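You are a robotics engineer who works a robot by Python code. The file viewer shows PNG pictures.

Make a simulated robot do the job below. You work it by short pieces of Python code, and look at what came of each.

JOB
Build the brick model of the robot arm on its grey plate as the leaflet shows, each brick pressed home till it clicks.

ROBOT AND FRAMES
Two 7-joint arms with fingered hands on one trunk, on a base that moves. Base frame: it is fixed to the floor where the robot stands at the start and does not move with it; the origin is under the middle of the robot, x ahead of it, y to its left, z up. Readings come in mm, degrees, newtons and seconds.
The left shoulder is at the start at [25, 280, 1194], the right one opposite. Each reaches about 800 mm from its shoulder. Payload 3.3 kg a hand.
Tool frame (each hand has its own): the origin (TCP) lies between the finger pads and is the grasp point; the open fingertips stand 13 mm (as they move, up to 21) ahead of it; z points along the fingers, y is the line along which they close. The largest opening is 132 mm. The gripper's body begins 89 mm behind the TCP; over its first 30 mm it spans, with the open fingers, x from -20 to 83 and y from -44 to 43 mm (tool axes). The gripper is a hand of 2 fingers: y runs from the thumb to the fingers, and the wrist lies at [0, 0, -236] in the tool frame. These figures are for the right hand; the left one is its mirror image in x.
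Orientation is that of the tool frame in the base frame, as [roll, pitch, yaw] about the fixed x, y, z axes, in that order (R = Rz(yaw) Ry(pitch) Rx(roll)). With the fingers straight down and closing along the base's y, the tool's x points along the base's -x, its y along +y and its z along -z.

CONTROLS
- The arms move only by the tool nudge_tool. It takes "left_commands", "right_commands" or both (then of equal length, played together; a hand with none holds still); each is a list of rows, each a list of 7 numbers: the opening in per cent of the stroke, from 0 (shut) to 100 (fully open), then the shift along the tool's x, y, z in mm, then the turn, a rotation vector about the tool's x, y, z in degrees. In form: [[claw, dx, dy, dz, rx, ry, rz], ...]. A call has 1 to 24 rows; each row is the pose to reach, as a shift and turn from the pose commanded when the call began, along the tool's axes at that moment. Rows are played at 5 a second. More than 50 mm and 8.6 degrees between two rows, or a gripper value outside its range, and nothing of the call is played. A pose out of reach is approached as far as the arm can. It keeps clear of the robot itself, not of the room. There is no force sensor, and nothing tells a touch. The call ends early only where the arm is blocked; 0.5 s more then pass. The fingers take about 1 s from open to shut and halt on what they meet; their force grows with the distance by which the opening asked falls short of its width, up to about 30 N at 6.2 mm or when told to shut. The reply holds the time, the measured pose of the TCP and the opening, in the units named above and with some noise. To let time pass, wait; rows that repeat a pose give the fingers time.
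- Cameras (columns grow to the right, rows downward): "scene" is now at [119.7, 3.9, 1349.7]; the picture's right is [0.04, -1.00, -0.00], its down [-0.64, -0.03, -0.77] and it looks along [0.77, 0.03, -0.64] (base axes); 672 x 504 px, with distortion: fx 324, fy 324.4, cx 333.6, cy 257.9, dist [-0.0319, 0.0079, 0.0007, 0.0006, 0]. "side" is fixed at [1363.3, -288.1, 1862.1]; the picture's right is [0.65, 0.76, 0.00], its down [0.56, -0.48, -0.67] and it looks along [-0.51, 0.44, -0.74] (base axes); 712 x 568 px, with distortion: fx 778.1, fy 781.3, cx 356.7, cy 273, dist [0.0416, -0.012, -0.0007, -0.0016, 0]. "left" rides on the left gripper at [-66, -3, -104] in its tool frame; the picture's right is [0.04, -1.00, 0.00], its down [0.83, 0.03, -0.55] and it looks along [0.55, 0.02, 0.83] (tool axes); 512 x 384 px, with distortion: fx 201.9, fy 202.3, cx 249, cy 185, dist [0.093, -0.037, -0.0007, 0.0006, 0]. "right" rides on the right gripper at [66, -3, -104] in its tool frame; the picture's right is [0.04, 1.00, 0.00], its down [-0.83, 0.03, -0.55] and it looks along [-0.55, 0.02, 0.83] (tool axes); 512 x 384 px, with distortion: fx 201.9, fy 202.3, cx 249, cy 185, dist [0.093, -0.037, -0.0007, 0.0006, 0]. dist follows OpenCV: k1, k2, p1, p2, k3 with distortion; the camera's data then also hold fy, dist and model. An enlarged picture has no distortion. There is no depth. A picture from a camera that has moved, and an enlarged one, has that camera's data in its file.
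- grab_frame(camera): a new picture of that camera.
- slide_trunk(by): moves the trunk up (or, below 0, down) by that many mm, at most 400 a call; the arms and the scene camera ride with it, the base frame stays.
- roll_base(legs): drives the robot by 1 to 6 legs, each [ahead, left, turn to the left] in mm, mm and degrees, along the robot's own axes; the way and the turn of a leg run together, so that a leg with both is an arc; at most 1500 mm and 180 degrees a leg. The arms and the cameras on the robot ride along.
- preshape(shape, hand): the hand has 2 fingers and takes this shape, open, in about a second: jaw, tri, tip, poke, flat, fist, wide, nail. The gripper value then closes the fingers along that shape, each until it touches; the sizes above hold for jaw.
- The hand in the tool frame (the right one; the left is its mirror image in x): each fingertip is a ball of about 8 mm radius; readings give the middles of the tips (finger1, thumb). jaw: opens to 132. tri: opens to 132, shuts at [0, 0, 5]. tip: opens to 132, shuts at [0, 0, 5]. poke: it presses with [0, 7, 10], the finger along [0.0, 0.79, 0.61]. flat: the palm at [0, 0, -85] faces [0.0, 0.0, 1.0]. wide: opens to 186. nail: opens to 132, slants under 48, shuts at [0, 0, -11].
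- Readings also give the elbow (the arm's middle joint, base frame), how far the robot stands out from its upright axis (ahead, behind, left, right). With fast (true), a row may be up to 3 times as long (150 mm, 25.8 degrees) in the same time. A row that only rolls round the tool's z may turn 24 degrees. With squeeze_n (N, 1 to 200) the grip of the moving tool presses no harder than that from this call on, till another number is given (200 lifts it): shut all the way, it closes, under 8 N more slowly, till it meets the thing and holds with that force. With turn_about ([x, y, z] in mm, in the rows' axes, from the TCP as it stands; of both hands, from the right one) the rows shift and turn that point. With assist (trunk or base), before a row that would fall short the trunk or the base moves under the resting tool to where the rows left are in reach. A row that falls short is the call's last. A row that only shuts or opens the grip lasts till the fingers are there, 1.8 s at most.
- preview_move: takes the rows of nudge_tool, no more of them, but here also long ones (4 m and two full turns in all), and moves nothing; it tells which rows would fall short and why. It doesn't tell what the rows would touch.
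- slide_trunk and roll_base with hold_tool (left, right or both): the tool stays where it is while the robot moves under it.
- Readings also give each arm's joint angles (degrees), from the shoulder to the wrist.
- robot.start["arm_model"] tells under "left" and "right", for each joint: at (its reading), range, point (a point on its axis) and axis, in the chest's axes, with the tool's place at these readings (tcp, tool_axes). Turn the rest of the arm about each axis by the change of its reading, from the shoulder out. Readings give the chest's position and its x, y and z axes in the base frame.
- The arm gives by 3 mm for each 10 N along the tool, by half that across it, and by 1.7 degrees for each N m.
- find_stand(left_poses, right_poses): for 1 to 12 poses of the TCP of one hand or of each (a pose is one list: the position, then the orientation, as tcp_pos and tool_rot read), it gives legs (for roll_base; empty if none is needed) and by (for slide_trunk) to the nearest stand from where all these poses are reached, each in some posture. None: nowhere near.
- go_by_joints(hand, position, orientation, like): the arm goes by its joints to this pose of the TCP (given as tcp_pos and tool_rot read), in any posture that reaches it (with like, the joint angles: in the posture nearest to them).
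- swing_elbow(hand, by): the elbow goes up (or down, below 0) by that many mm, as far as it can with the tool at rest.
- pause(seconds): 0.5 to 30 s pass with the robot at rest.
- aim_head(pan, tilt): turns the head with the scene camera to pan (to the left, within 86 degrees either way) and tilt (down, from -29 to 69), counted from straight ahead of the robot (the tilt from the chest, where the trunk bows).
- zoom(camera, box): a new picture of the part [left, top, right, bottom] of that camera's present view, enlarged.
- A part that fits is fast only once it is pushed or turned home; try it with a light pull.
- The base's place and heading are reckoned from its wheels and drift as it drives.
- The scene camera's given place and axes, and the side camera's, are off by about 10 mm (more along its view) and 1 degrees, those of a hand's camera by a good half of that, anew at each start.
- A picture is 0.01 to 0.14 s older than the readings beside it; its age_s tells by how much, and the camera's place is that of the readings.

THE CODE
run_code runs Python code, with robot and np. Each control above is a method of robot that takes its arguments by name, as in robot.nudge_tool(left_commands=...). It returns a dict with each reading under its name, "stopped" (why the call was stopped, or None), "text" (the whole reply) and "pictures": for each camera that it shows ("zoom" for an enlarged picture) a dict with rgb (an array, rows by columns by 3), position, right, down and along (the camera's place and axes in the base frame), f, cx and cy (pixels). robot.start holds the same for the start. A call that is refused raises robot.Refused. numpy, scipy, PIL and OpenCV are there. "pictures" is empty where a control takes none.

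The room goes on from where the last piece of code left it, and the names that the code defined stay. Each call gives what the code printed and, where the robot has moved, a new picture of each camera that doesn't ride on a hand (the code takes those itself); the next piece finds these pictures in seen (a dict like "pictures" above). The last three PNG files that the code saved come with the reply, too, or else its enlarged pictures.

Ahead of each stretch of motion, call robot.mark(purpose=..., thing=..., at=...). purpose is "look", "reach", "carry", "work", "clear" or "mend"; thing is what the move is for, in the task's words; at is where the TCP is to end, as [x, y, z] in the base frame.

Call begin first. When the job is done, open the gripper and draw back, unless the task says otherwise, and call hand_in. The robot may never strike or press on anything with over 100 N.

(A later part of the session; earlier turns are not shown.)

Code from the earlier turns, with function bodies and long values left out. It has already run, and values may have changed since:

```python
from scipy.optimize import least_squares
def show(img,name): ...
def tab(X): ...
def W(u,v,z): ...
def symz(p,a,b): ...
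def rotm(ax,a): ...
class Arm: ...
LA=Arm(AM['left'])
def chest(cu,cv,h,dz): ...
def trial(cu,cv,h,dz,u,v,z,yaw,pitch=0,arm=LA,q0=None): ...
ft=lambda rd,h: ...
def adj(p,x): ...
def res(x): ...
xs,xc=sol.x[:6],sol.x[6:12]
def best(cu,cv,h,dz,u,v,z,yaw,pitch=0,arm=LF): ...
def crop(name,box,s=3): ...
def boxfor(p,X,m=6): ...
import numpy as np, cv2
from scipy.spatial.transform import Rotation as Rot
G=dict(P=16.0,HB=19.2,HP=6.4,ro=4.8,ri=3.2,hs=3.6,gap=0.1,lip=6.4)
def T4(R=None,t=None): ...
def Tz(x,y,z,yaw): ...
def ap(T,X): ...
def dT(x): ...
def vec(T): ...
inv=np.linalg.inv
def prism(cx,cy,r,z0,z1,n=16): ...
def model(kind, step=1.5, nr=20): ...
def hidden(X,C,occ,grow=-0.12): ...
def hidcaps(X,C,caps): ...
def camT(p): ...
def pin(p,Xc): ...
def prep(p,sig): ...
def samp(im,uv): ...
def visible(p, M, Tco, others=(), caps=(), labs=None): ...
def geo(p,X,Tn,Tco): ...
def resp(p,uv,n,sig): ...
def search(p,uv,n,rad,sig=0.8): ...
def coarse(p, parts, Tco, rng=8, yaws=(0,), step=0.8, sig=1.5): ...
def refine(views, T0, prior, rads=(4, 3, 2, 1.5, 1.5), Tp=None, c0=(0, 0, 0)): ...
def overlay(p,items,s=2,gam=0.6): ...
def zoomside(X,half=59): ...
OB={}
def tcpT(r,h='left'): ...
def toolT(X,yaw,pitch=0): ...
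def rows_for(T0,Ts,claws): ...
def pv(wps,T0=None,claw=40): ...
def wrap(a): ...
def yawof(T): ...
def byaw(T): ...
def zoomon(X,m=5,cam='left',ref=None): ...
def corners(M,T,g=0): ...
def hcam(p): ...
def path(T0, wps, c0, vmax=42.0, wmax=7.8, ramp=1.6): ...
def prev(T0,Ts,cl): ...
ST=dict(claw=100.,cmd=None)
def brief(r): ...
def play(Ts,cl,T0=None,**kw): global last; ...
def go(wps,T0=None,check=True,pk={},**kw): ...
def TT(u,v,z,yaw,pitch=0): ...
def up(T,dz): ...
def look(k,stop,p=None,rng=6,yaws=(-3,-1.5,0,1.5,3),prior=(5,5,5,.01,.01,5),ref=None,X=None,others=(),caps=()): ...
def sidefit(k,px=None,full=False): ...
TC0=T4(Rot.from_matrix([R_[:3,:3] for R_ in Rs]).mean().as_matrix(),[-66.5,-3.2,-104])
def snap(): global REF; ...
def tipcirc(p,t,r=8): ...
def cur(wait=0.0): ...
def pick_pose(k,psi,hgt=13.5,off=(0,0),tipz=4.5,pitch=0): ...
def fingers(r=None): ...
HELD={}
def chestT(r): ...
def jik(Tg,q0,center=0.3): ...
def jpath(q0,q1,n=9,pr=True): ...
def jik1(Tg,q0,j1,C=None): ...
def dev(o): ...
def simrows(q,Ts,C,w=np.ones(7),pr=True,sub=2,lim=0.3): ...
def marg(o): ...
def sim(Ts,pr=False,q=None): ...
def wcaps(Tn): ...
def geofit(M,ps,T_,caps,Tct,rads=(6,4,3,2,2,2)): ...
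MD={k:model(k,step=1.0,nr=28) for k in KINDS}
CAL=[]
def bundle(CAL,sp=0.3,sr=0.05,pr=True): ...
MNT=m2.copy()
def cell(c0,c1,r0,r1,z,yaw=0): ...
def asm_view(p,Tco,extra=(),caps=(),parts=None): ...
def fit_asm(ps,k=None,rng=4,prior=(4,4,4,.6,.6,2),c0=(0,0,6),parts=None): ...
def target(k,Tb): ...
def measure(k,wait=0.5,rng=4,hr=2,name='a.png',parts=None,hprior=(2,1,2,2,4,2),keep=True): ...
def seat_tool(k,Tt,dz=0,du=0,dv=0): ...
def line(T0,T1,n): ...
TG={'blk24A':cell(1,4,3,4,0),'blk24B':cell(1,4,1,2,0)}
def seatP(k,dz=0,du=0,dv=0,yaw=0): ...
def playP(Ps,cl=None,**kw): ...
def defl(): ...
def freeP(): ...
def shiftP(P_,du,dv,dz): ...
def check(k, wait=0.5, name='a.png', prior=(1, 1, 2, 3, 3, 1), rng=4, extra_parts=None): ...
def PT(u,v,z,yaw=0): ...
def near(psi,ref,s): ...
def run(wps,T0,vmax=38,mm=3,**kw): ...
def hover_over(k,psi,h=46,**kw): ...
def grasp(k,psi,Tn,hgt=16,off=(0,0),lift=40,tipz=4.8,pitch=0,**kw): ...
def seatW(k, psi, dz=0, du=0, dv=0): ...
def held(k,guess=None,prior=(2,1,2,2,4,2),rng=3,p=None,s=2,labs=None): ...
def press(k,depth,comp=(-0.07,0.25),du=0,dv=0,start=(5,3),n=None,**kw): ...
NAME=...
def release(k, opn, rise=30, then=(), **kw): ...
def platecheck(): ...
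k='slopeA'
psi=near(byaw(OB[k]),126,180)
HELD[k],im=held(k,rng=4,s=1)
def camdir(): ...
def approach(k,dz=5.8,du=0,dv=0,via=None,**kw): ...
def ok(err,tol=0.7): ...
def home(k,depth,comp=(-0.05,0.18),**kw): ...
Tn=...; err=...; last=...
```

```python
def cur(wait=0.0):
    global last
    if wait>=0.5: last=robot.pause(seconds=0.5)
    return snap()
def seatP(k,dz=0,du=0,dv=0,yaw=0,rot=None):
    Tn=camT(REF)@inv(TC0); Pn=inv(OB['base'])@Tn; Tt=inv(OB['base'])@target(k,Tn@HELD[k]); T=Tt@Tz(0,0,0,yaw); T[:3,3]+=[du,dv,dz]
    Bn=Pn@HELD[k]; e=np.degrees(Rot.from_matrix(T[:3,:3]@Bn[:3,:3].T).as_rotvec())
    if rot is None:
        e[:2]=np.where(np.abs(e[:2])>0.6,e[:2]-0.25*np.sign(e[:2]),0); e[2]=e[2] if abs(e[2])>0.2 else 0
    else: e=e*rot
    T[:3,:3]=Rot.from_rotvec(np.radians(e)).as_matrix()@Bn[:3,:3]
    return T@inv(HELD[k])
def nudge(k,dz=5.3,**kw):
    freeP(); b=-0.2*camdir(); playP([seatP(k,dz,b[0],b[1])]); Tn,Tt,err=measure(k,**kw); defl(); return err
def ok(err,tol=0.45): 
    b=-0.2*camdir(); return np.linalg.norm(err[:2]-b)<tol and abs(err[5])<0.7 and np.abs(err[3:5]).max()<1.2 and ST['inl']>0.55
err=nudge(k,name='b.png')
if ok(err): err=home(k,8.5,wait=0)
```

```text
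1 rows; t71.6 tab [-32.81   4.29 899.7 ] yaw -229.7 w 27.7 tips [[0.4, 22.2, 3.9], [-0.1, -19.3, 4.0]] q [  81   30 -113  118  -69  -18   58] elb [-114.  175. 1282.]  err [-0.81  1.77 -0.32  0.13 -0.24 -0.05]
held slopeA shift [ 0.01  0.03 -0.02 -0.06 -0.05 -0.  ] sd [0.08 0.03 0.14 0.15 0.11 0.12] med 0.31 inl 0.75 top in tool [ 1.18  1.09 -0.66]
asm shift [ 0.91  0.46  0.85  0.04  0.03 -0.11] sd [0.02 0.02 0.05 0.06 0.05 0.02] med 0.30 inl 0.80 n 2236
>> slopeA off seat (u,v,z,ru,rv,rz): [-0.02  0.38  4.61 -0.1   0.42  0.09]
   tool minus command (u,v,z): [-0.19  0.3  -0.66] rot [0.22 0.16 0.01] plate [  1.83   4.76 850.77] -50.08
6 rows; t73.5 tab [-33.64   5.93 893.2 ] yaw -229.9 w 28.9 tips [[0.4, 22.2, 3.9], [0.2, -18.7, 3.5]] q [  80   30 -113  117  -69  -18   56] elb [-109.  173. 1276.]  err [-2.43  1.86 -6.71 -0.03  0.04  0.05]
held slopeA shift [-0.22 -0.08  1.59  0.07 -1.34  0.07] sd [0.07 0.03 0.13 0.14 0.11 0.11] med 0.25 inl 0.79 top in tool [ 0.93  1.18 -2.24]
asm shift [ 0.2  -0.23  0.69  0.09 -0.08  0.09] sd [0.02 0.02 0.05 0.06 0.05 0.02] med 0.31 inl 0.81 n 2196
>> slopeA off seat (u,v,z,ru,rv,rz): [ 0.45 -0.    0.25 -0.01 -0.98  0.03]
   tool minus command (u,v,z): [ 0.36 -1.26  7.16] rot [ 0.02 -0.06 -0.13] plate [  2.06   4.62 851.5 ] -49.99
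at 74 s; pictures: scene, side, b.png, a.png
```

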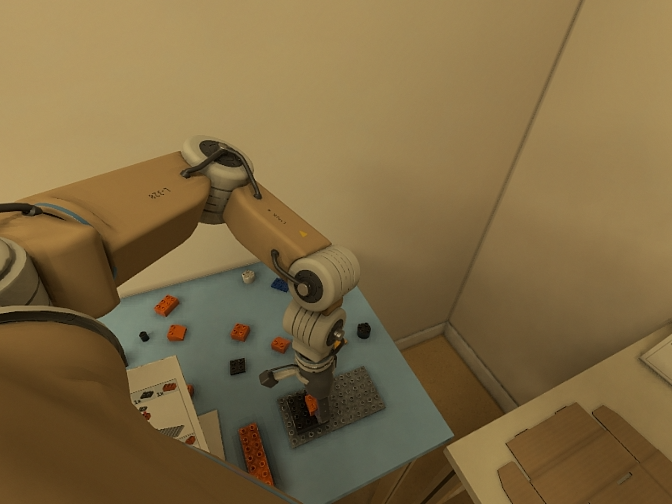

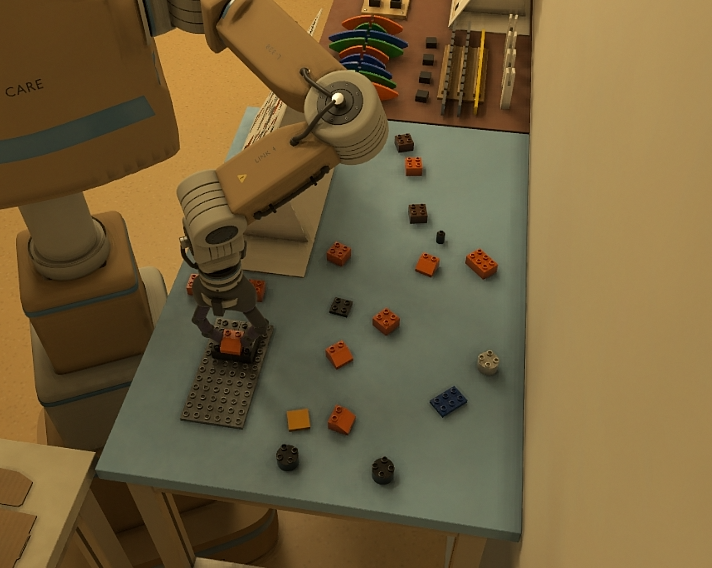

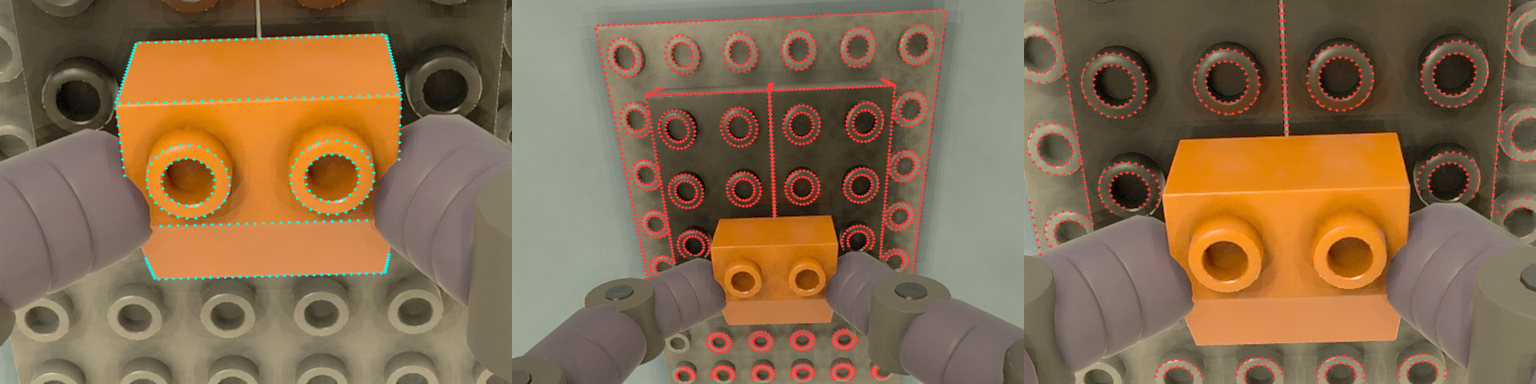

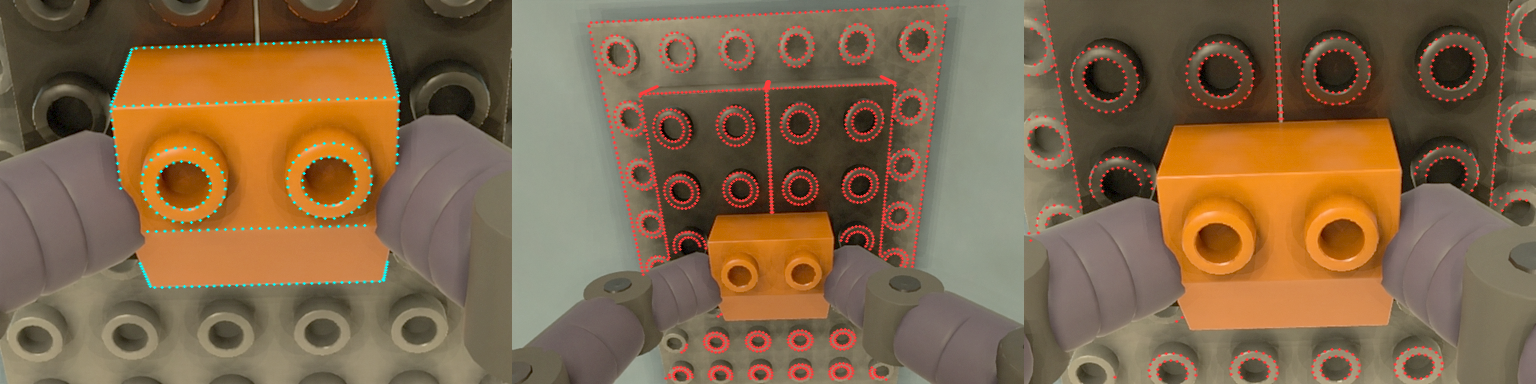

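```python
def slopefit(ps,T_):
    M=model('slope',step=0.6,nr=40); x=np.zeros(8); h=M['h']; a=M['a']
    def shape(X,x):
        Y=X.copy(); s=np.clip(X[:,0]/a,0,1); on=(X[:,0]>-1e-6)&(np.abs(X[:,2]-(h-(h-G['lip'])*s))<1e-3)
        Y[on,2]+=x[3]*s[on]; Y[on,0]+=x[4]*(1-s[on]); Y[X[:,2]>h+1,2]+=x[5]; Y[(X[:,2]>10)&(X[:,2]<h+1e-3),2]+=0; Y[X[:,2]<1e-3,2]-=x[6]; return Y
    pose=lambda x:T_@Tz(x[0],x[1],x[7],x[2])
    for rad in (4,3,2,2,1.5):
        obs=[]
        for p,Tcw in ps:
            i=visible(p,M,Tcw@pose(x)); uv,n=geo(p,shape(M['pts'][i],x),M['tan'][i],Tcw@pose(x)); off,s_=search(p,uv,n,rad); o=s_>0.006
            obs.append((p,Tcw,M['pts'][i][o],(uv+off[:,None]*n)[o],n[o],np.minimum(s_[o]/0.02,1)))
        f=lambda x:np.r_[np.concatenate([((pin(p,ap(Tcw@pose(x),shape(X,x)))-q)*n).sum(1)*w for p,Tcw,X,q,n,w in obs]),x[7]/0.3]
        x=least_squares(f,x,loss='cauchy',f_scale=0.5).x
    print('lip+,break x,hs+,HB+',x[3:7])
for kk in ('slopeB','slopeC','slopeD'):
    T_=sidefit(kk); p=zoomside(T_[:3,3]+[0,0,10]); slopefit([(p,inv(camT(p)@dT(xs)))],T_)
Xs=W(-22,1,878); p=zoomside(Xs); u,v=pin(p,ap(inv(camT(p)@dT(xs)),[Xs]))[0].astype(int)
show(overlay(dict(p,rgb=p['rgb'][v-130:v+130,u-170:u+170]),[],s=4),'a.png')
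```

```text
slopeB [-263.71  282.96  849.  ] -69.27788294785339 0.3581637030260763 0.603448275862069
lip+,break x,hs+,HB+ [ 0.85  0.24  0.17 -0.51]
slopeC [-52.1  165.51 849.  ] -5.997575839314336 0.321360981835358 0.576271186440678
lip+,break x,hs+,HB+ [ 0.58 -0.26 -0.04 -0.15]
slopeD [ 62.52 189.61 849.  ] 28.930102975389307 0.4184477688060657 0.5605633802816902
lip+,break x,hs+,HB+ [ 0.2  -0.28 -0.05  0.03]
at 74 s; pictures: a.png
```

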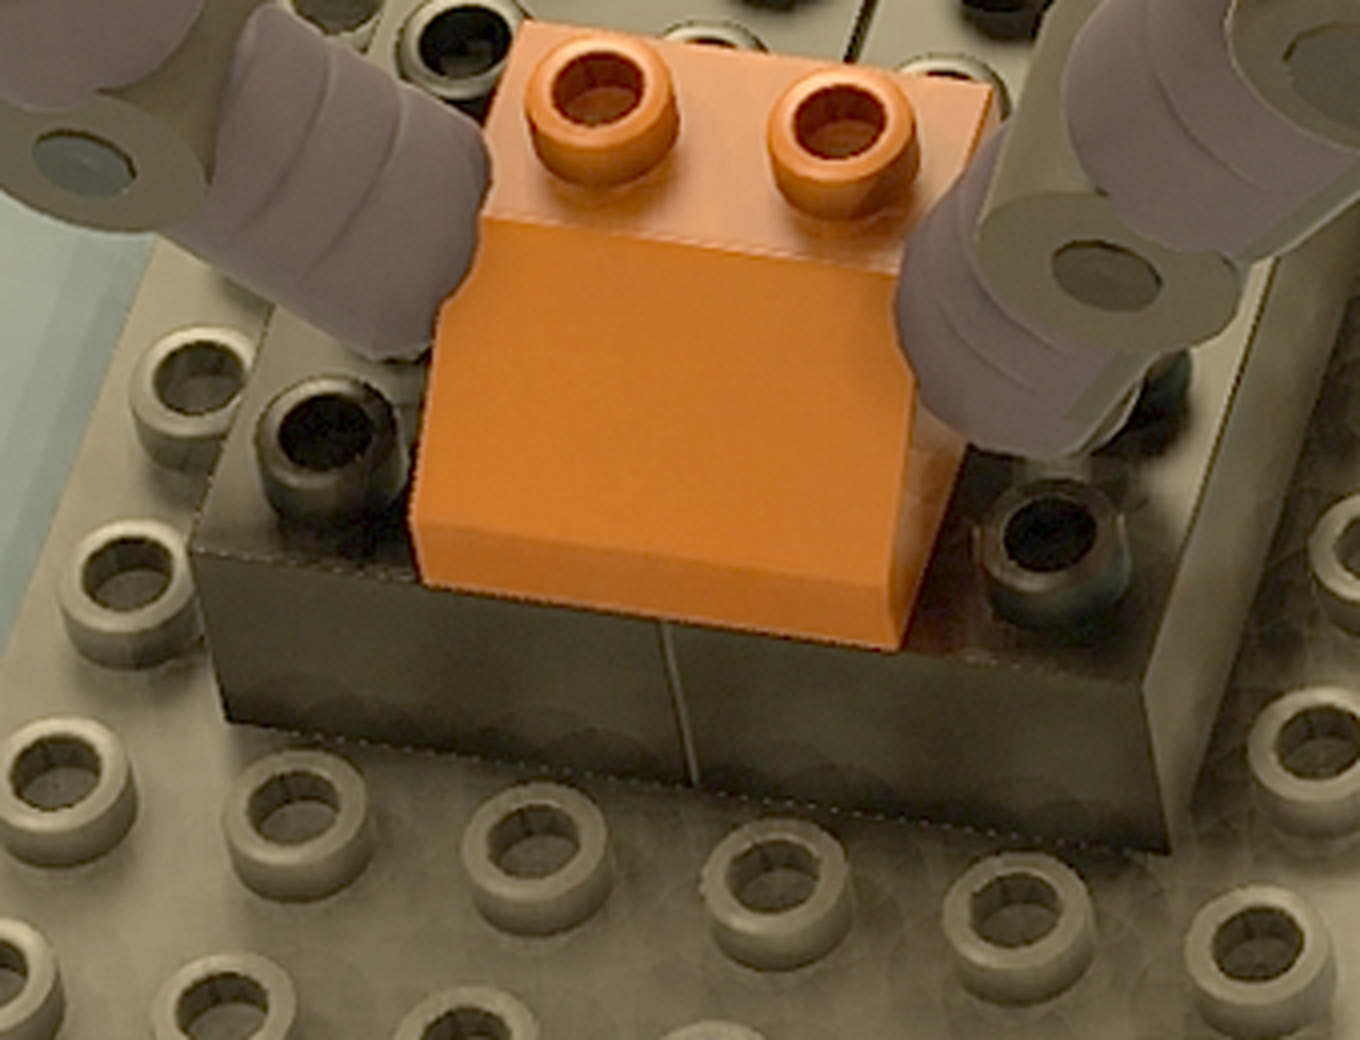

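```python
G['lip']=6.8; MD['slope']=model('slope',step=1.0,nr=28)
def see(k,stop,rng=8):
    Tn=cur(0.5); print('pose err',vec(inv(ST['cmd'])@Tn))
    T,im=look(k,stop,ref=REF,rng=rng,caps=wcaps(Tn)); OB[k]=T; c=CAL[-1]
    show(np.hstack([im,REF['rgb']]),'c.png'); return Tn
release(k,34,rise=26,then=[(TT(-42,35,938,128),38)])
k='slopeB'; psi=near(byaw(OB[k]),110,180); print(psi,tab(OB[k][:3,3]))
robot.mark(purpose="reach",thing=NAME['slope'],at=[float(x) for x in pick_pose(k,psi)[:3,3]])
r=run([(TT(-130,185,944,118),38),(hover_over(k,psi,hgt=16.5,off=(-2,0)),38)],ST['cmd'])
Tn=see(k,12)
```

```text
release plan [ 83.  52.  34.  19.  11.  97. 112.] None
7 rows; t75.9 tab [-44.43  34.24 938.2 ] yaw -232.0 w 49.3 tips [[0.1, 32.2, 6.5], [0.3, -33.5, 5.8]] q [  88   37 -113  126  -71  -16   56] elb [-136.  197. 1316.]  err [-2.39  0.87 -0.2  -0.1   0.3   0.  ]
111.06879367645422 [-264.39  289.11  850.  ]
plan 11 rows, margins [ 75.  52.  26.  18.  13. 100. 119.] res 0.1 elbow 1315.0 end [  93.   95. -121.  100.  -62.   -5.  -44.] None
11 rows; t78.6 tab [-267.99  288.22  916.  ] yaw -248.8 w 49.4 tips [[-0.2, 33.0, 4.7], [0.3, -33.5, 5.8]] q [  90   96 -118  100  -62   -5  -44] elb [-422.  200. 1320.]  err [-1.1   2.04  1.   -0.1   0.3  -0.13]
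pose err [-1.42  0.53  2.05  0.01  0.3  -0.15]
slopeB at [-262.94  287.34  850.54] yaw -69.45 moved [-0.4  -2.25  0.54] med 0.32 inl 0.71
at 79 s; pictures: scene, side, c.png
```

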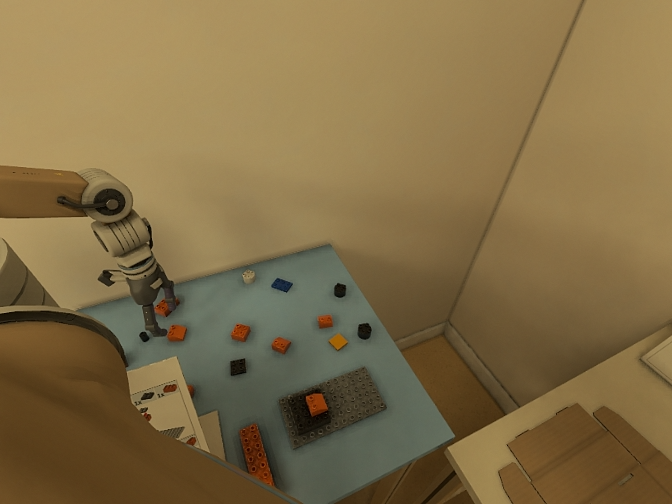

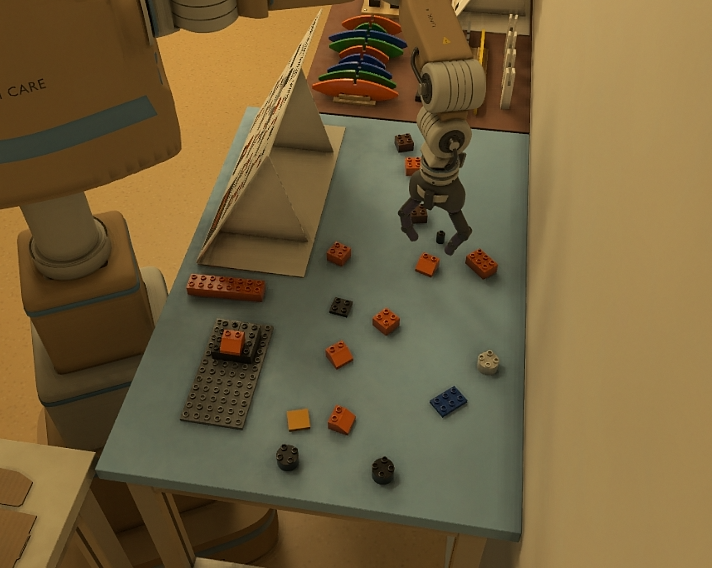

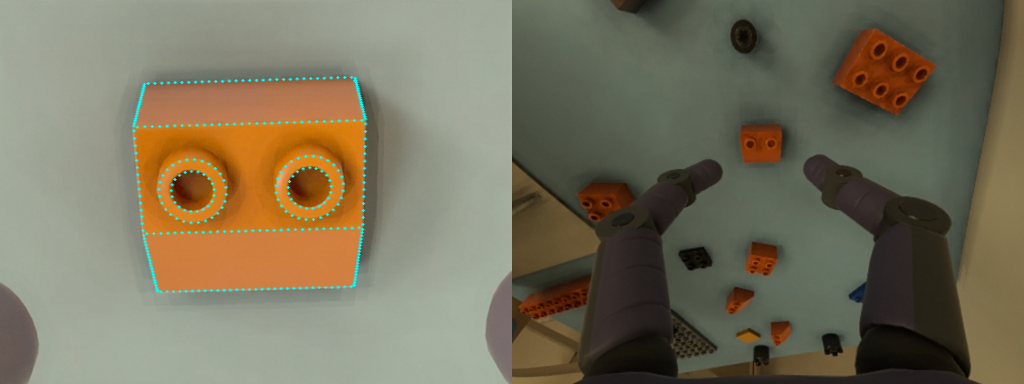

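```python
psi=near(byaw(OB[k]),110,180)
grasp(k,psi,Tn,hgt=16.5,off=(-1.5,0),tipz=4.5)
Tn=cur(0.3); HELD[k],im=held(k,rng=4,s=1)
assert ST['inl']>0.5 and last['left_grip_width']>20
OB['base']=Tz(*W(1.5,4.6,850.7),-50.0)
robot.mark(purpose="carry",thing=NAME['slope'],at=[float(x) for x in seatW(k,-50)[:3,3]])
r=run([(TT(-190,235,944,60),0),(TT(-100,130,946,0),0),(seatW(k,-50,40,-7,8),0),(seatW(k,-50,13,-6),0)],Tn)
Tn,Tt,err=measure(k,rng=6)
```

```text
grasp plan [ 80.  52.  21.  44.  23. 110. 128.] None
10 rows; t83.0 tab [-264.04  287.61  912.  ] yaw -249.3 w 27.4 tips [[-0.1, 21.4, 5.0], [0.1, -20.3, 3.6]] q [  87   94 -117  101  -61   -5  -43] elb [-415.  204. 1318.]  err [ 0.37  0.13 -0.46 -0.1  -0.2  -0.15]
held slopeB shift [-0.23  0.13  1.41  0.23 -0.83 -0.08] sd [0.07 0.03 0.12 0.14 0.09 0.11] med 0.19 inl 0.74 top in tool [ 1.27 -0.13  0.39]
plan 24 rows, margins [79. 53. 31. 11. 11. 90. 58.] res 0.1 elbow 1278.0 end [  81.   33. -114.  129.  -72.  -25. -114.] None
24 rows; t88.2 tab [-70.62   3.48 908.9 ] yaw -50.1 w 27.4 tips [[-0.1, 21.4, 5.0], [0.1, -20.3, 3.6]] q [  81   33 -116  129  -70  -26 -116] elb [-123.  183. 1285.]  err [ 3.37 -1.95 -0.05  0.33  0.13  0.18]
held slopeB shift [-0.49  0.    0.85  0.2  -0.09  0.03] sd [0.06 0.03 0.12 0.14 0.09 0.12] med 0.21 inl 0.91 top in tool [ 0.77 -0.13 -0.45]
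asm shift [ 1.89  0.37  1.47  0.33  0.08 -0.02] sd [0.02 0.02 0.06 0.04 0.04 0.02] med 0.34 inl 0.75 n 2371
>> slopeB off seat (u,v,z,ru,rv,rz): [-8.39 -0.11 12.9  -0.54  0.07 -0.11]
at 89 s; pictures: scene, side, a.png
```

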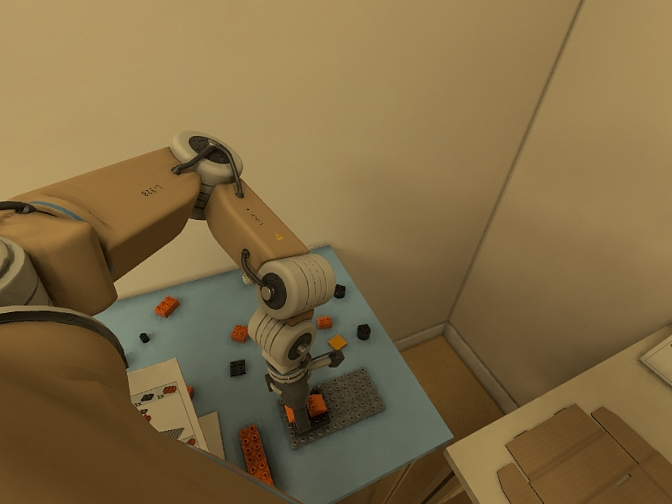

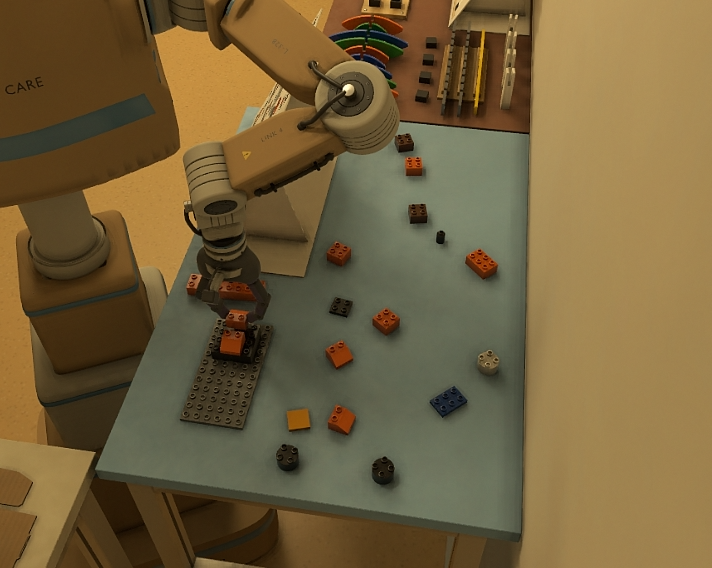

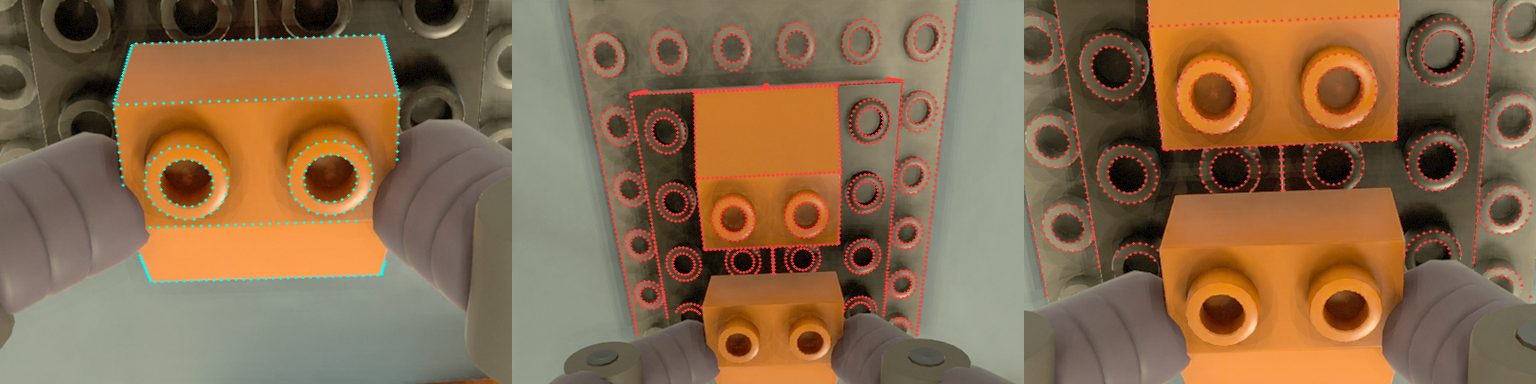

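```python
def approach(k,dz=5.8,du=0,dv=0,via=None,**kw):
    freeP(); b=-0.2*camdir(); e=(ST['cmdP']@HELD[k])[:3,3]-TG[k][:3,3]
    Ps=[seatP(k,*v) for v in via] if via else [seatP(k,(e[2]+dz)/2,b[0]+du+0.3*e[0],b[1]+dv+0.3*e[1])]
    playP(Ps+[seatP(k,dz,b[0]+du,b[1]+dv)]); Tn,Tt,err=measure(k,**kw); defl(); return err
def seat(k,depth,du=0,dv=0,via=None,comp=(-0.05,0.18),tol=0.45,**kw):
    err=approach(k,du=du,dv=dv,via=via,name='b.png',**kw)
    for i in range(2):
        if ok(err,tol): break
        err=nudge(k,name='b.png',**kw)
    if ok(err,tol): return home(k,depth,comp,wait=0,**kw)
    print('NOT PRESSED'); return err
def sideview(c,name='c.png',s=3,hw=200,hh=150):
    Xs=ap(Tz(*W(-0.7,0.6,849),byaw(OB['base'])),[c])[0]; p=zoomside(Xs); u,v=pin(p,ap(inv(camT(p)@dT(xs)),[Xs]))[0].astype(int)
    show(overlay(dict(p,rgb=p['rgb'][max(0,v-hh):v+hh,max(0,u-hw):u+hw]),[],s=s),name)
err=seat(k,8.5,du=-0.3)
```

```text
2 rows; t90.0 tab [-62.43   3.97 902.2 ] yaw -50.1 w 27.4 tips [[-0.1, 21.4, 5.0], [0.1, -20.3, 3.6]] q [  80   32 -116  127  -69  -26 -117] elb [-120.  183. 1280.]  err [ 2.15 -1.79  0.09  0.02 -0.14  0.01]
held slopeB shift [ 0.08  0.01 -0.11  0.03  0.    0.03] sd [0.09 0.03 0.17 0.18 0.11 0.14] med 0.21 inl 0.78 top in tool [ 0.85 -0.14 -0.34]
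asm shift [-0.11 -1.6  -1.87 -0.29  0.1   0.17] sd [0.02 0.02 0.06 0.04 0.05 0.03] med 0.32 inl 0.80 n 1986
>> slopeB off seat (u,v,z,ru,rv,rz): [-1.38  0.07  6.26 -0.42 -0.04 -0.12]
   tool minus command (u,v,z): [-0.84  0.04  0.57] rot [ 0.16 -0.11 -0.03] plate [  3.19   3.54 850.09] -49.86
1 rows; t91.0 tab [-61.17   4.21 901.3 ] yaw -50.1 w 27.4 tips [[-0.1, 21.4, 5.0], [0.1, -20.3, 3.6]] q [  80   32 -116  126  -69  -26 -117] elb [-120.  181. 1276.]  err [ 1.15 -0.04 -1.26 -0.12 -0.03  0.15]
held slopeB shift [ 0.02 -0.01 -0.03 -0.04  0.02 -0.01] sd [0.1  0.03 0.2  0.19 0.12 0.14] med 0.24 inl 0.79 top in tool [ 0.87 -0.14 -0.32]
asm shift [-0.01  0.5   0.98  0.07  0.03 -0.06] sd [0.02 0.02 0.06 0.04 0.05 0.03] med 0.34 inl 0.77 n 1918
>> slopeB off seat (u,v,z,ru,rv,rz): [-0.04 -0.42  4.88 -0.39 -0.07 -0.15]
   tool minus command (u,v,z): [ 0.17 -0.44 -0.39] rot [-0.01 -0.01 -0.03] plate [  3.17   4.   851.03] -49.92
6 rows; t92.9 tab [-60.87   4.87 893.5 ] yaw -50.2 w 28.2 tips [[-0.4, 20.4, 3.8], [-0.3, -20.2, 2.9]] q [  79   32 -116  124  -68  -27 -120] elb [-123.  182. 1274.]  err [ 0.38 -1.14 -6.25 -0.16 -0.14  0.16]
held slopeB shift [ 0.14 -0.09  1.23 -0.31 -0.67 -0.1 ] sd [0.13 0.03 0.22 0.18 0.12 0.14] med 0.18 inl 0.71 top in tool [ 1.   -0.04 -1.55]
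asm shift [ 0.41  0.35  0.21  0.13 -0.05 -0.37] sd [0.02 0.02 0.06 0.04 0.05 0.03] med 0.31 inl 0.78 n 1837
>> slopeB off seat (u,v,z,ru,rv,rz): [-0.43 -0.02 -0.31 -0.08  0.55 -0.01]
   tool minus command (u,v,z): [ 0.48 -1.51  6.96] rot [-0.   -0.05  0.24] plate [  3.6    3.99 851.3 ] -50.29
at 93 s; pictures: scene, side, b.png, a.png
```

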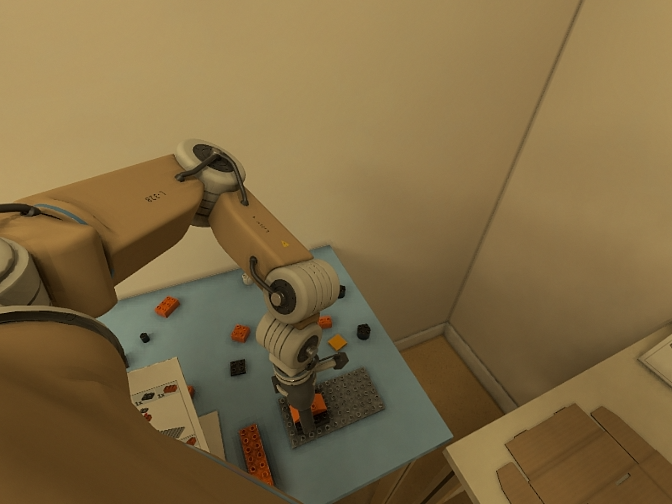

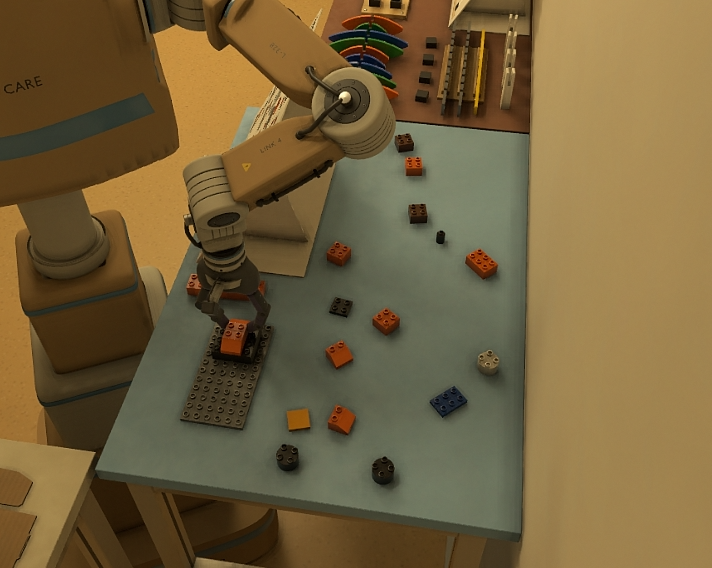

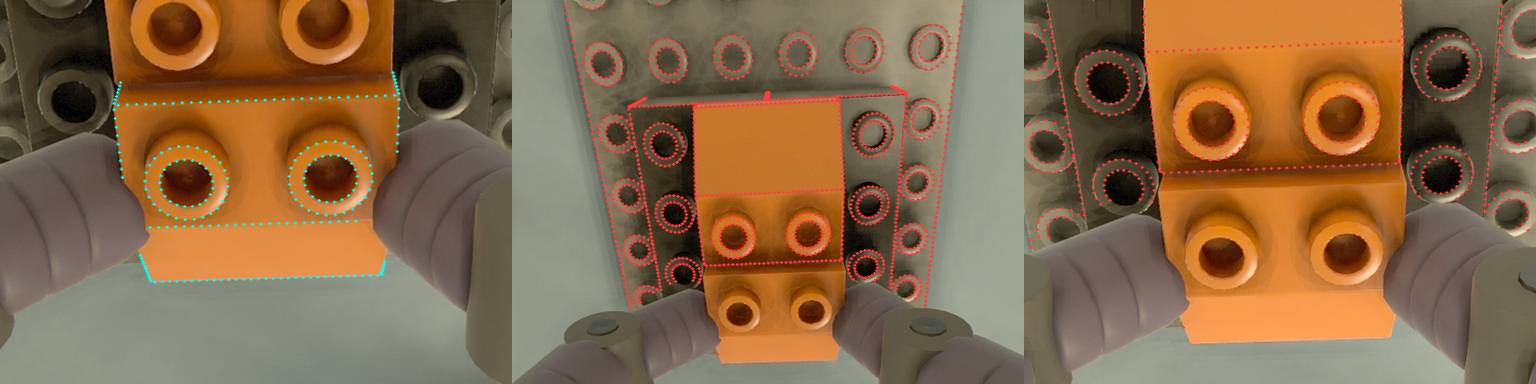

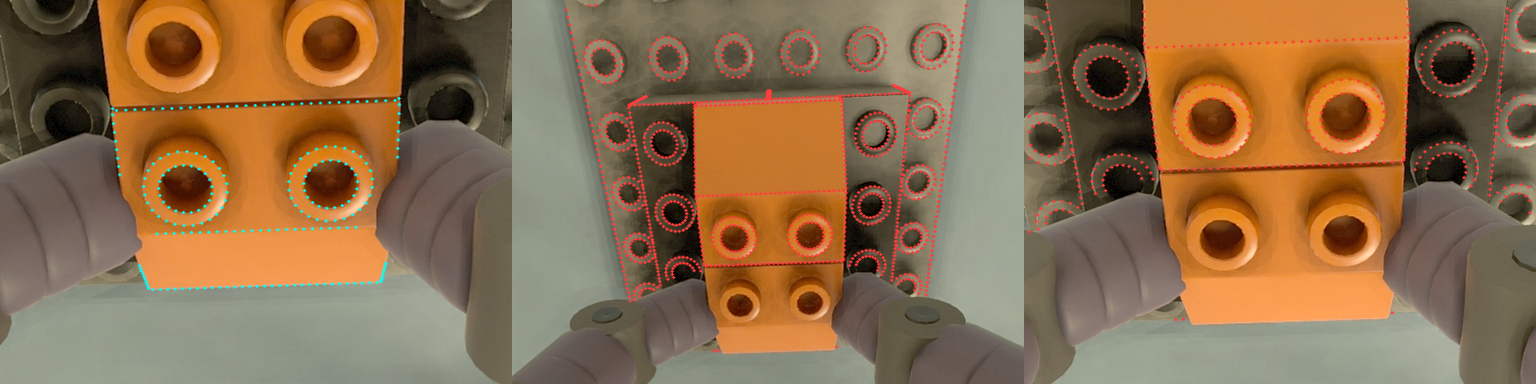

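```python
release(k,34,rise=28,then=[(TT(-30,25,945,-52),38)])
k='roundA'; psi=near(byaw(OB[k]),-55,90); print(psi,tab(OB[k][:3,3]))
robot.mark(purpose="reach",thing=NAME['r22'],at=[float(x) for x in pick_pose(k,psi)[:3,3]])
r=run([(TT(70,90,935,-56),38),(hover_over(k,psi,hgt=14),38)],ST['cmd'])
Tn=see(k,13)
```

```text
release plan [82. 55. 31. 15. 12. 89. 49.] None
8 rows; t95.6 tab [-32.12  25.55 943.3 ] yaw -51.7 w 50.0 tips [[-0.5, 32.5, 4.7], [0.7, -33.3, 5.3]] q [  88   34 -112  125  -71  -14 -122] elb [-127.  189. 1317.]  err [ 2.14  0.45  1.7   0.3  -0.1  -0.3 ]
-58.645136067528 [138.87 128.94 850.  ]
plan 7 rows, margins [ 80.  37.  28.  23.  13. 102.   1.] res 0.1 elbow 1301.0 end [  86.   14. -119.   56.  -63.   13. -171.] None
Traceback (most recent call last):
  File "code63", line 4, in <module>
    r=run([(TT(70,90,935,-56),38),(hover_over(k,psi,hgt=14),38)],ST['cmd'])
  File "code49", line 5, in run
    if s or m[0].min()<mm or m[1]>1: raise RuntimeError('plan not clean')
                                     ^^^^^^^^^^^^^^^^^^^^^^^^^^^^^^^^^^^^
RuntimeError: plan not clean
at 96 s; pictures: scene, side
```

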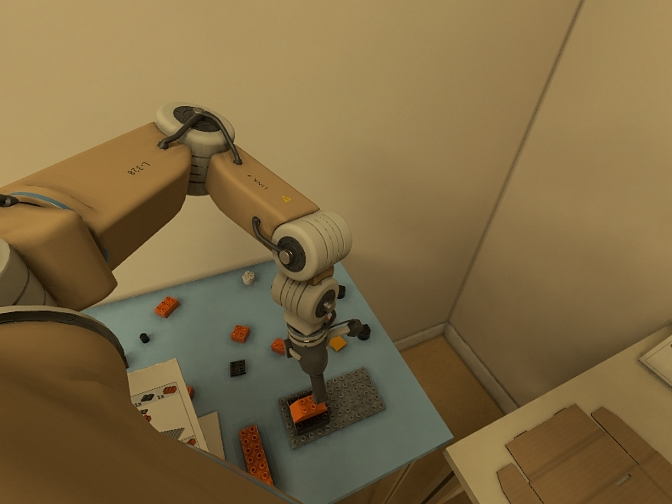

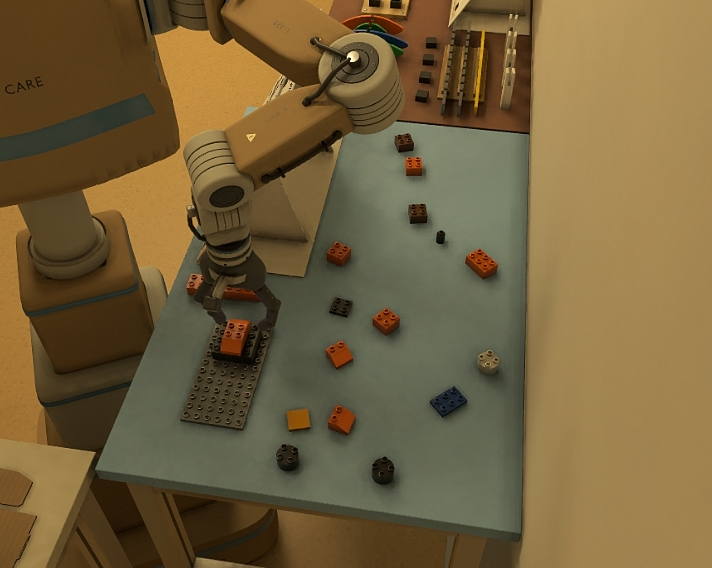

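```python
psi=near(byaw(OB[k]),30,90)
r=run([(TT(65,85,938,-8),38),(hover_over(k,psi,hgt=14),38)],ST['cmd'])
Tn=see(k,13)
```

```text
plan 13 rows, margins [ 81.  37.  35.  21.  12. 102.  51.] res 0.0 elbow 1286.0 end [  82.   14. -107.   51.  -70.    6.  -88.] None
13 rows; t99.5 tab [137.9  130.39 913.4 ] yaw 31.8 w 50.0 tips [[-0.5, 32.5, 4.7], [0.7, -33.3, 5.3]] q [  82   16 -106   54  -70    4  -88] elb [ -58.  126. 1286.]  err [-1.27  1.19  1.1   0.1   0.2  -0.45]
pose err [-1.79  1.8   0.28  0.18  0.19 -0.37]
roundA at [137.44 129.14 850.05] yaw 31.51 moved [-0.78  1.22  0.06] med 0.37 inl 0.76
at 100 s; pictures: scene, side, c.png
```

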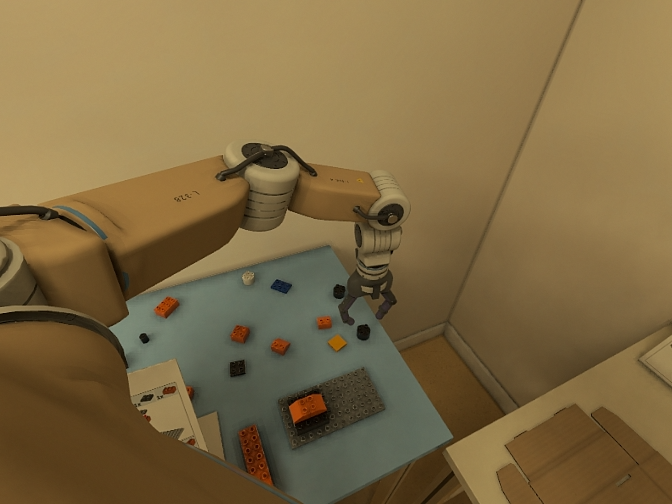

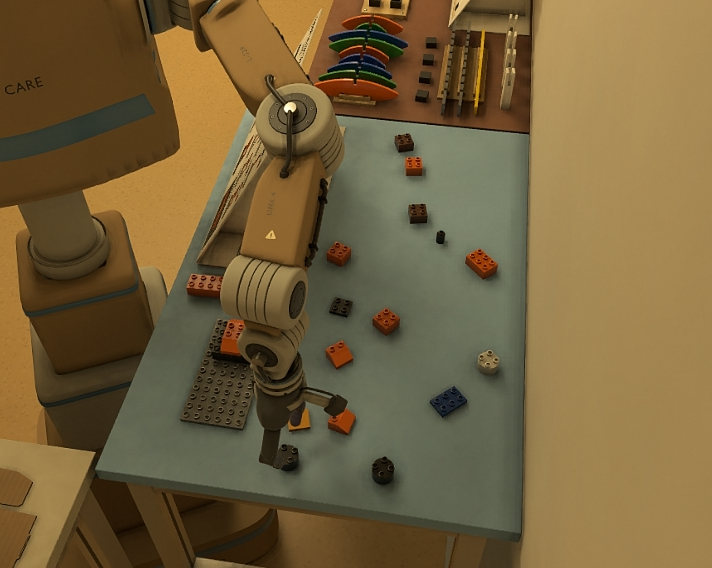

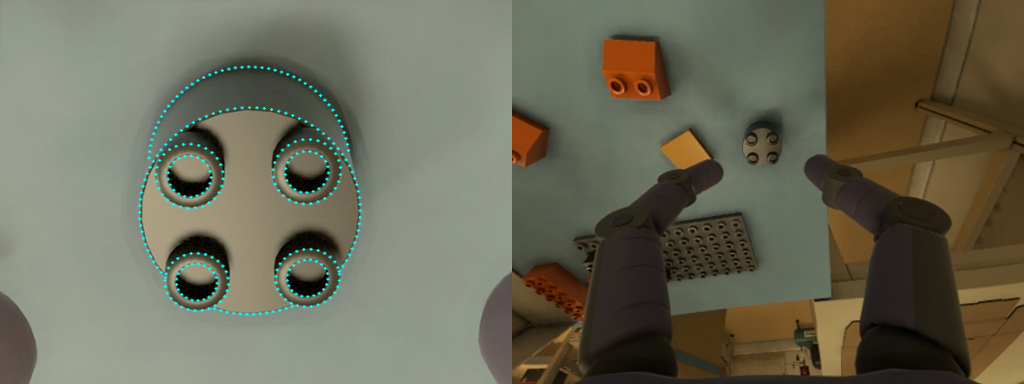

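```python
p=CAL[-1]['p']; Tcw=inv(hcam(p)); x=geofit(model('r22',step=0.6,nr=48),[p],OB[k],(),Tcw)
g0=G['gap']; G['gap']=g0-x[10] if abs(x[10])<0.7 else 0.45; MD['r22']=model('r22',step=0.8,nr=32); print('round gap',G['gap']); G['gap']=g0
OB[k],im=look(k,13,p=p,rng=2,caps=wcaps(Tn)); CAL.pop()
psi=near(byaw(OB[k]),30,90)
grasp(k,psi,Tn,hgt=14.5,tipz=4.5)
Tn=cur(0.3); HELD[k],im=held(k,rng=4,s=1,prior=(2,1,2,2,4,4)); show(im,'b.png')
assert ST['inl']>0.5 and last['left_grip_width']>20
TG['roundA']=cell(2,3,2,3,2); TG['or22A']=cell(2,3,2,3,3); TG['or23']=cell(2,4,2,3,4); TG['blkpl']=cell(3,4,2,3,5)
OB['base']=Tz(*W(2.5,4.3,850.7),-50.2)
robot.mark(purpose="carry",thing=NAME['r22'],at=[float(x) for x in seatW(k,40)[:3,3]])
r=run([(TT(70,85,948,35),0),(seatW(k,40,36,14,8),0),(seatW(k,40,11),0)],Tn)
Tn,Tt,err=measure(k,rng=6)
```

```text
hs,HB,ro,ri,half + [-0.59  2.24 -0.02  0.09 -0.29] pose [-0.13 -0.19  0.34 -0.45  0.23  0.02] [0.21, 0.3, 0.45, 0.56]
round gap 0.4885620352156467
roundA at [137.37 128.73 849.08] yaw 31.35 moved [-0.35 -0.22 -0.97] med 0.31 inl 0.69
grasp plan [ 89.  35.  38.  41.  14. 109.  80.] None
10 rows; t104.5 tab [137.05 126.63 907.7 ] yaw 31.1 w 27.9 tips [[0.2, 21.9, 5.3], [-0.4, -19.3, 4.4]] q [  81   15 -106   53  -70    3  -88] elb [ -55.  123. 1284.]  err [ 2.12 -0.02  0.38  0.   -0.1   0.25]
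held roundA shift [-0.01  1.21  1.64 -0.58 -0.08  0.71] sd [0.08 0.02 0.14 0.22 0.16 0.16] med 0.37 inl 0.58 top in tool [ 0.01  1.21 -1.84]
plan 9 rows, margins [87. 41. 43. 19.  0. 95. 86.] res 0.0 elbow 1262.0 end [  75.   33. -100.  125.  -82.  -20.  -28.] None
Traceback (most recent call last):
  File "code65", line 11, in <module>
    r=run([(TT(70,85,948,35),0),(seatW(k,40,36,14,8),0),(seatW(k,40,11),0)],Tn)
  File "code49", line 5, in run
    if s or m[0].min()<mm or m[1]>1: raise RuntimeError('plan not clean')
                                     ^^^^^^^^^^^^^^^^^^^^^^^^^^^^^^^^^^^^
RuntimeError: plan not clean
at 104 s; pictures: scene, side, b.png
```

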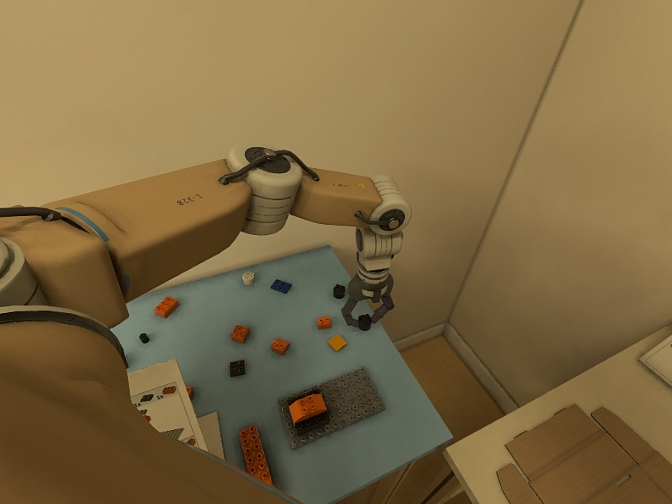

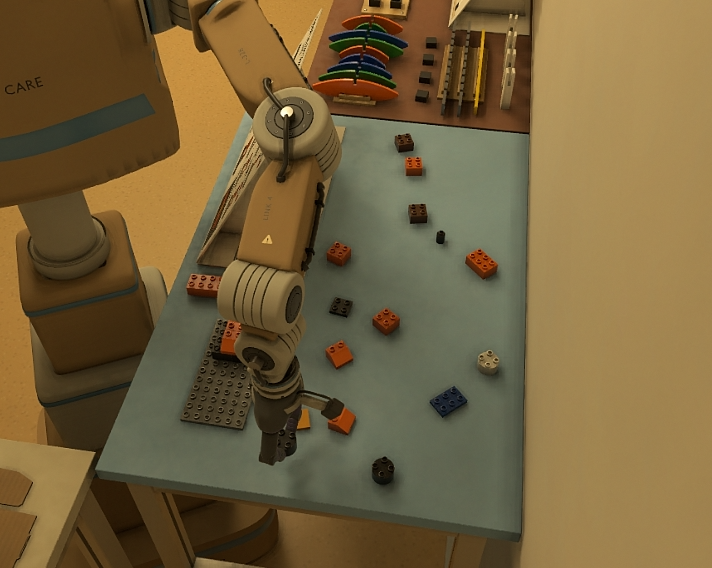

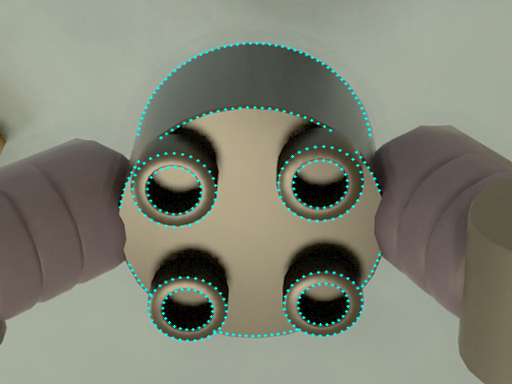

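```python
def simrows(q,Ts,C,pr=True,gain=3.0,lim=0.3):
    q=np.array(q,float); out=[]; lo=LA.rng[:,0]+lim; hi=LA.rng[:,1]-lim
    for T in Ts:
        Tc=inv(C)@T
        for k in range(30):
            pp,RR,pts,axs=LA.fk(q); e=np.r_[Tc[:3,3]-pp,200*Rot.from_matrix(Tc[:3,:3]@RR.T).as_rotvec()]
            if np.linalg.norm(e)<0.1 and k>2: break
            e=e*min(1,15/(np.linalg.norm(e)+1e-9)); J=np.vstack([np.cross(axs,pp-pts).T,200*axs.T]); ww=np.ones(7)
            for _ in range(3):
                Jw=J*ww; Ji=Jw.T@inv(Jw@Jw.T+25*np.eye(6)); dq=np.degrees(ww*(Ji@e))
                if k<2:
                    x=(q-(lo+hi)/2)/((hi-lo)/2); g=-gain*np.sign(x)*np.maximum(np.abs(x)-0.8,0)/0.2; dq=dq+ww*((np.eye(7)-Ji@Jw)@g)
                bad=((q<=lo)&(dq<0))|((q>=hi)&(dq>0))
                if not (bad&(ww>0)).any(): break
                ww[bad]=0
            q=np.clip(q+dq,lo,hi)
        out.append(np.r_[q,np.linalg.norm(e),tab(T[:3,3]),tab(ap(C,pts[3]))[2]])
    out=np.array(out)
    if pr: print(out.round(0))
    return out
# round brick: separate radii for top and bottom rim
def roundmodel(rt,rb,step=0.8,nr=32,kind='r22'):
    M=model(kind,step=step,nr=nr); P_=M['pts']
    for l,r_ in((2,rt),(4,rb)): i=M['lab']==l; P_[i,:2]*=r_/M['a']
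    M['occ'][0]=prism(0,0,min(rt,rb)*0.995,0,M['h'],32); return M
p=zoomon(corners(MD['r22'],Tn@HELD[k],0),ref=REF,m=0); Tct=inv(TC0@dT(MNT)); caps=[(ap(Tct,A),ap(Tct,B),r_) for A,B,r_ in fingers()]
M=roundmodel(15.5,15.7,0.5,48); x=np.zeros(8); T_=HELD[k]
def shp(X,l,x):
    Y=X.copy(); Y[l==2,:2]*=1+x[6]/15.5; Y[l==4,:2]*=1+x[7]/15.7; return Y
for rad in (6,4,3,2,2):
    i=visible(p,M,Tct@T_@dT(x[:6]),(),caps); l=M['lab'][i]; uv,n=geo(p,shp(M['pts'][i],l,x),M['tan'][i],Tct@T_@dT(x[:6])); off,s_=search(p,uv,n,rad); q=uv+off[:,None]*n; w=np.minimum(s_/0.04,1)
    s=least_squares(lambda x:np.r_[((pin(p,ap(Tct@T_@dT(x[:6]),shp(M['pts'][i],l,x)))-q)*n).sum(1)*w,x[3:5]/0.3],x,loss='cauchy',f_scale=0.5); x=s.x
print(x,[round(float(np.median(np.abs(s.fun[:-2][l==j]))),2) for j in (0,1,2,4)])
show(overlay(p,[(ap(Tct@T_@dT(x[:6]),shp(M['pts'][i],l,x))[::2],(0,255,255))],s=3),'c.png')
```

```text
[-0.84 -0.05 -0.64 -0.23  1.14  0.18  0.    0.28] [0.48, 0.46, 0.4, 0.23]
at 104 s; pictures: c.png
```

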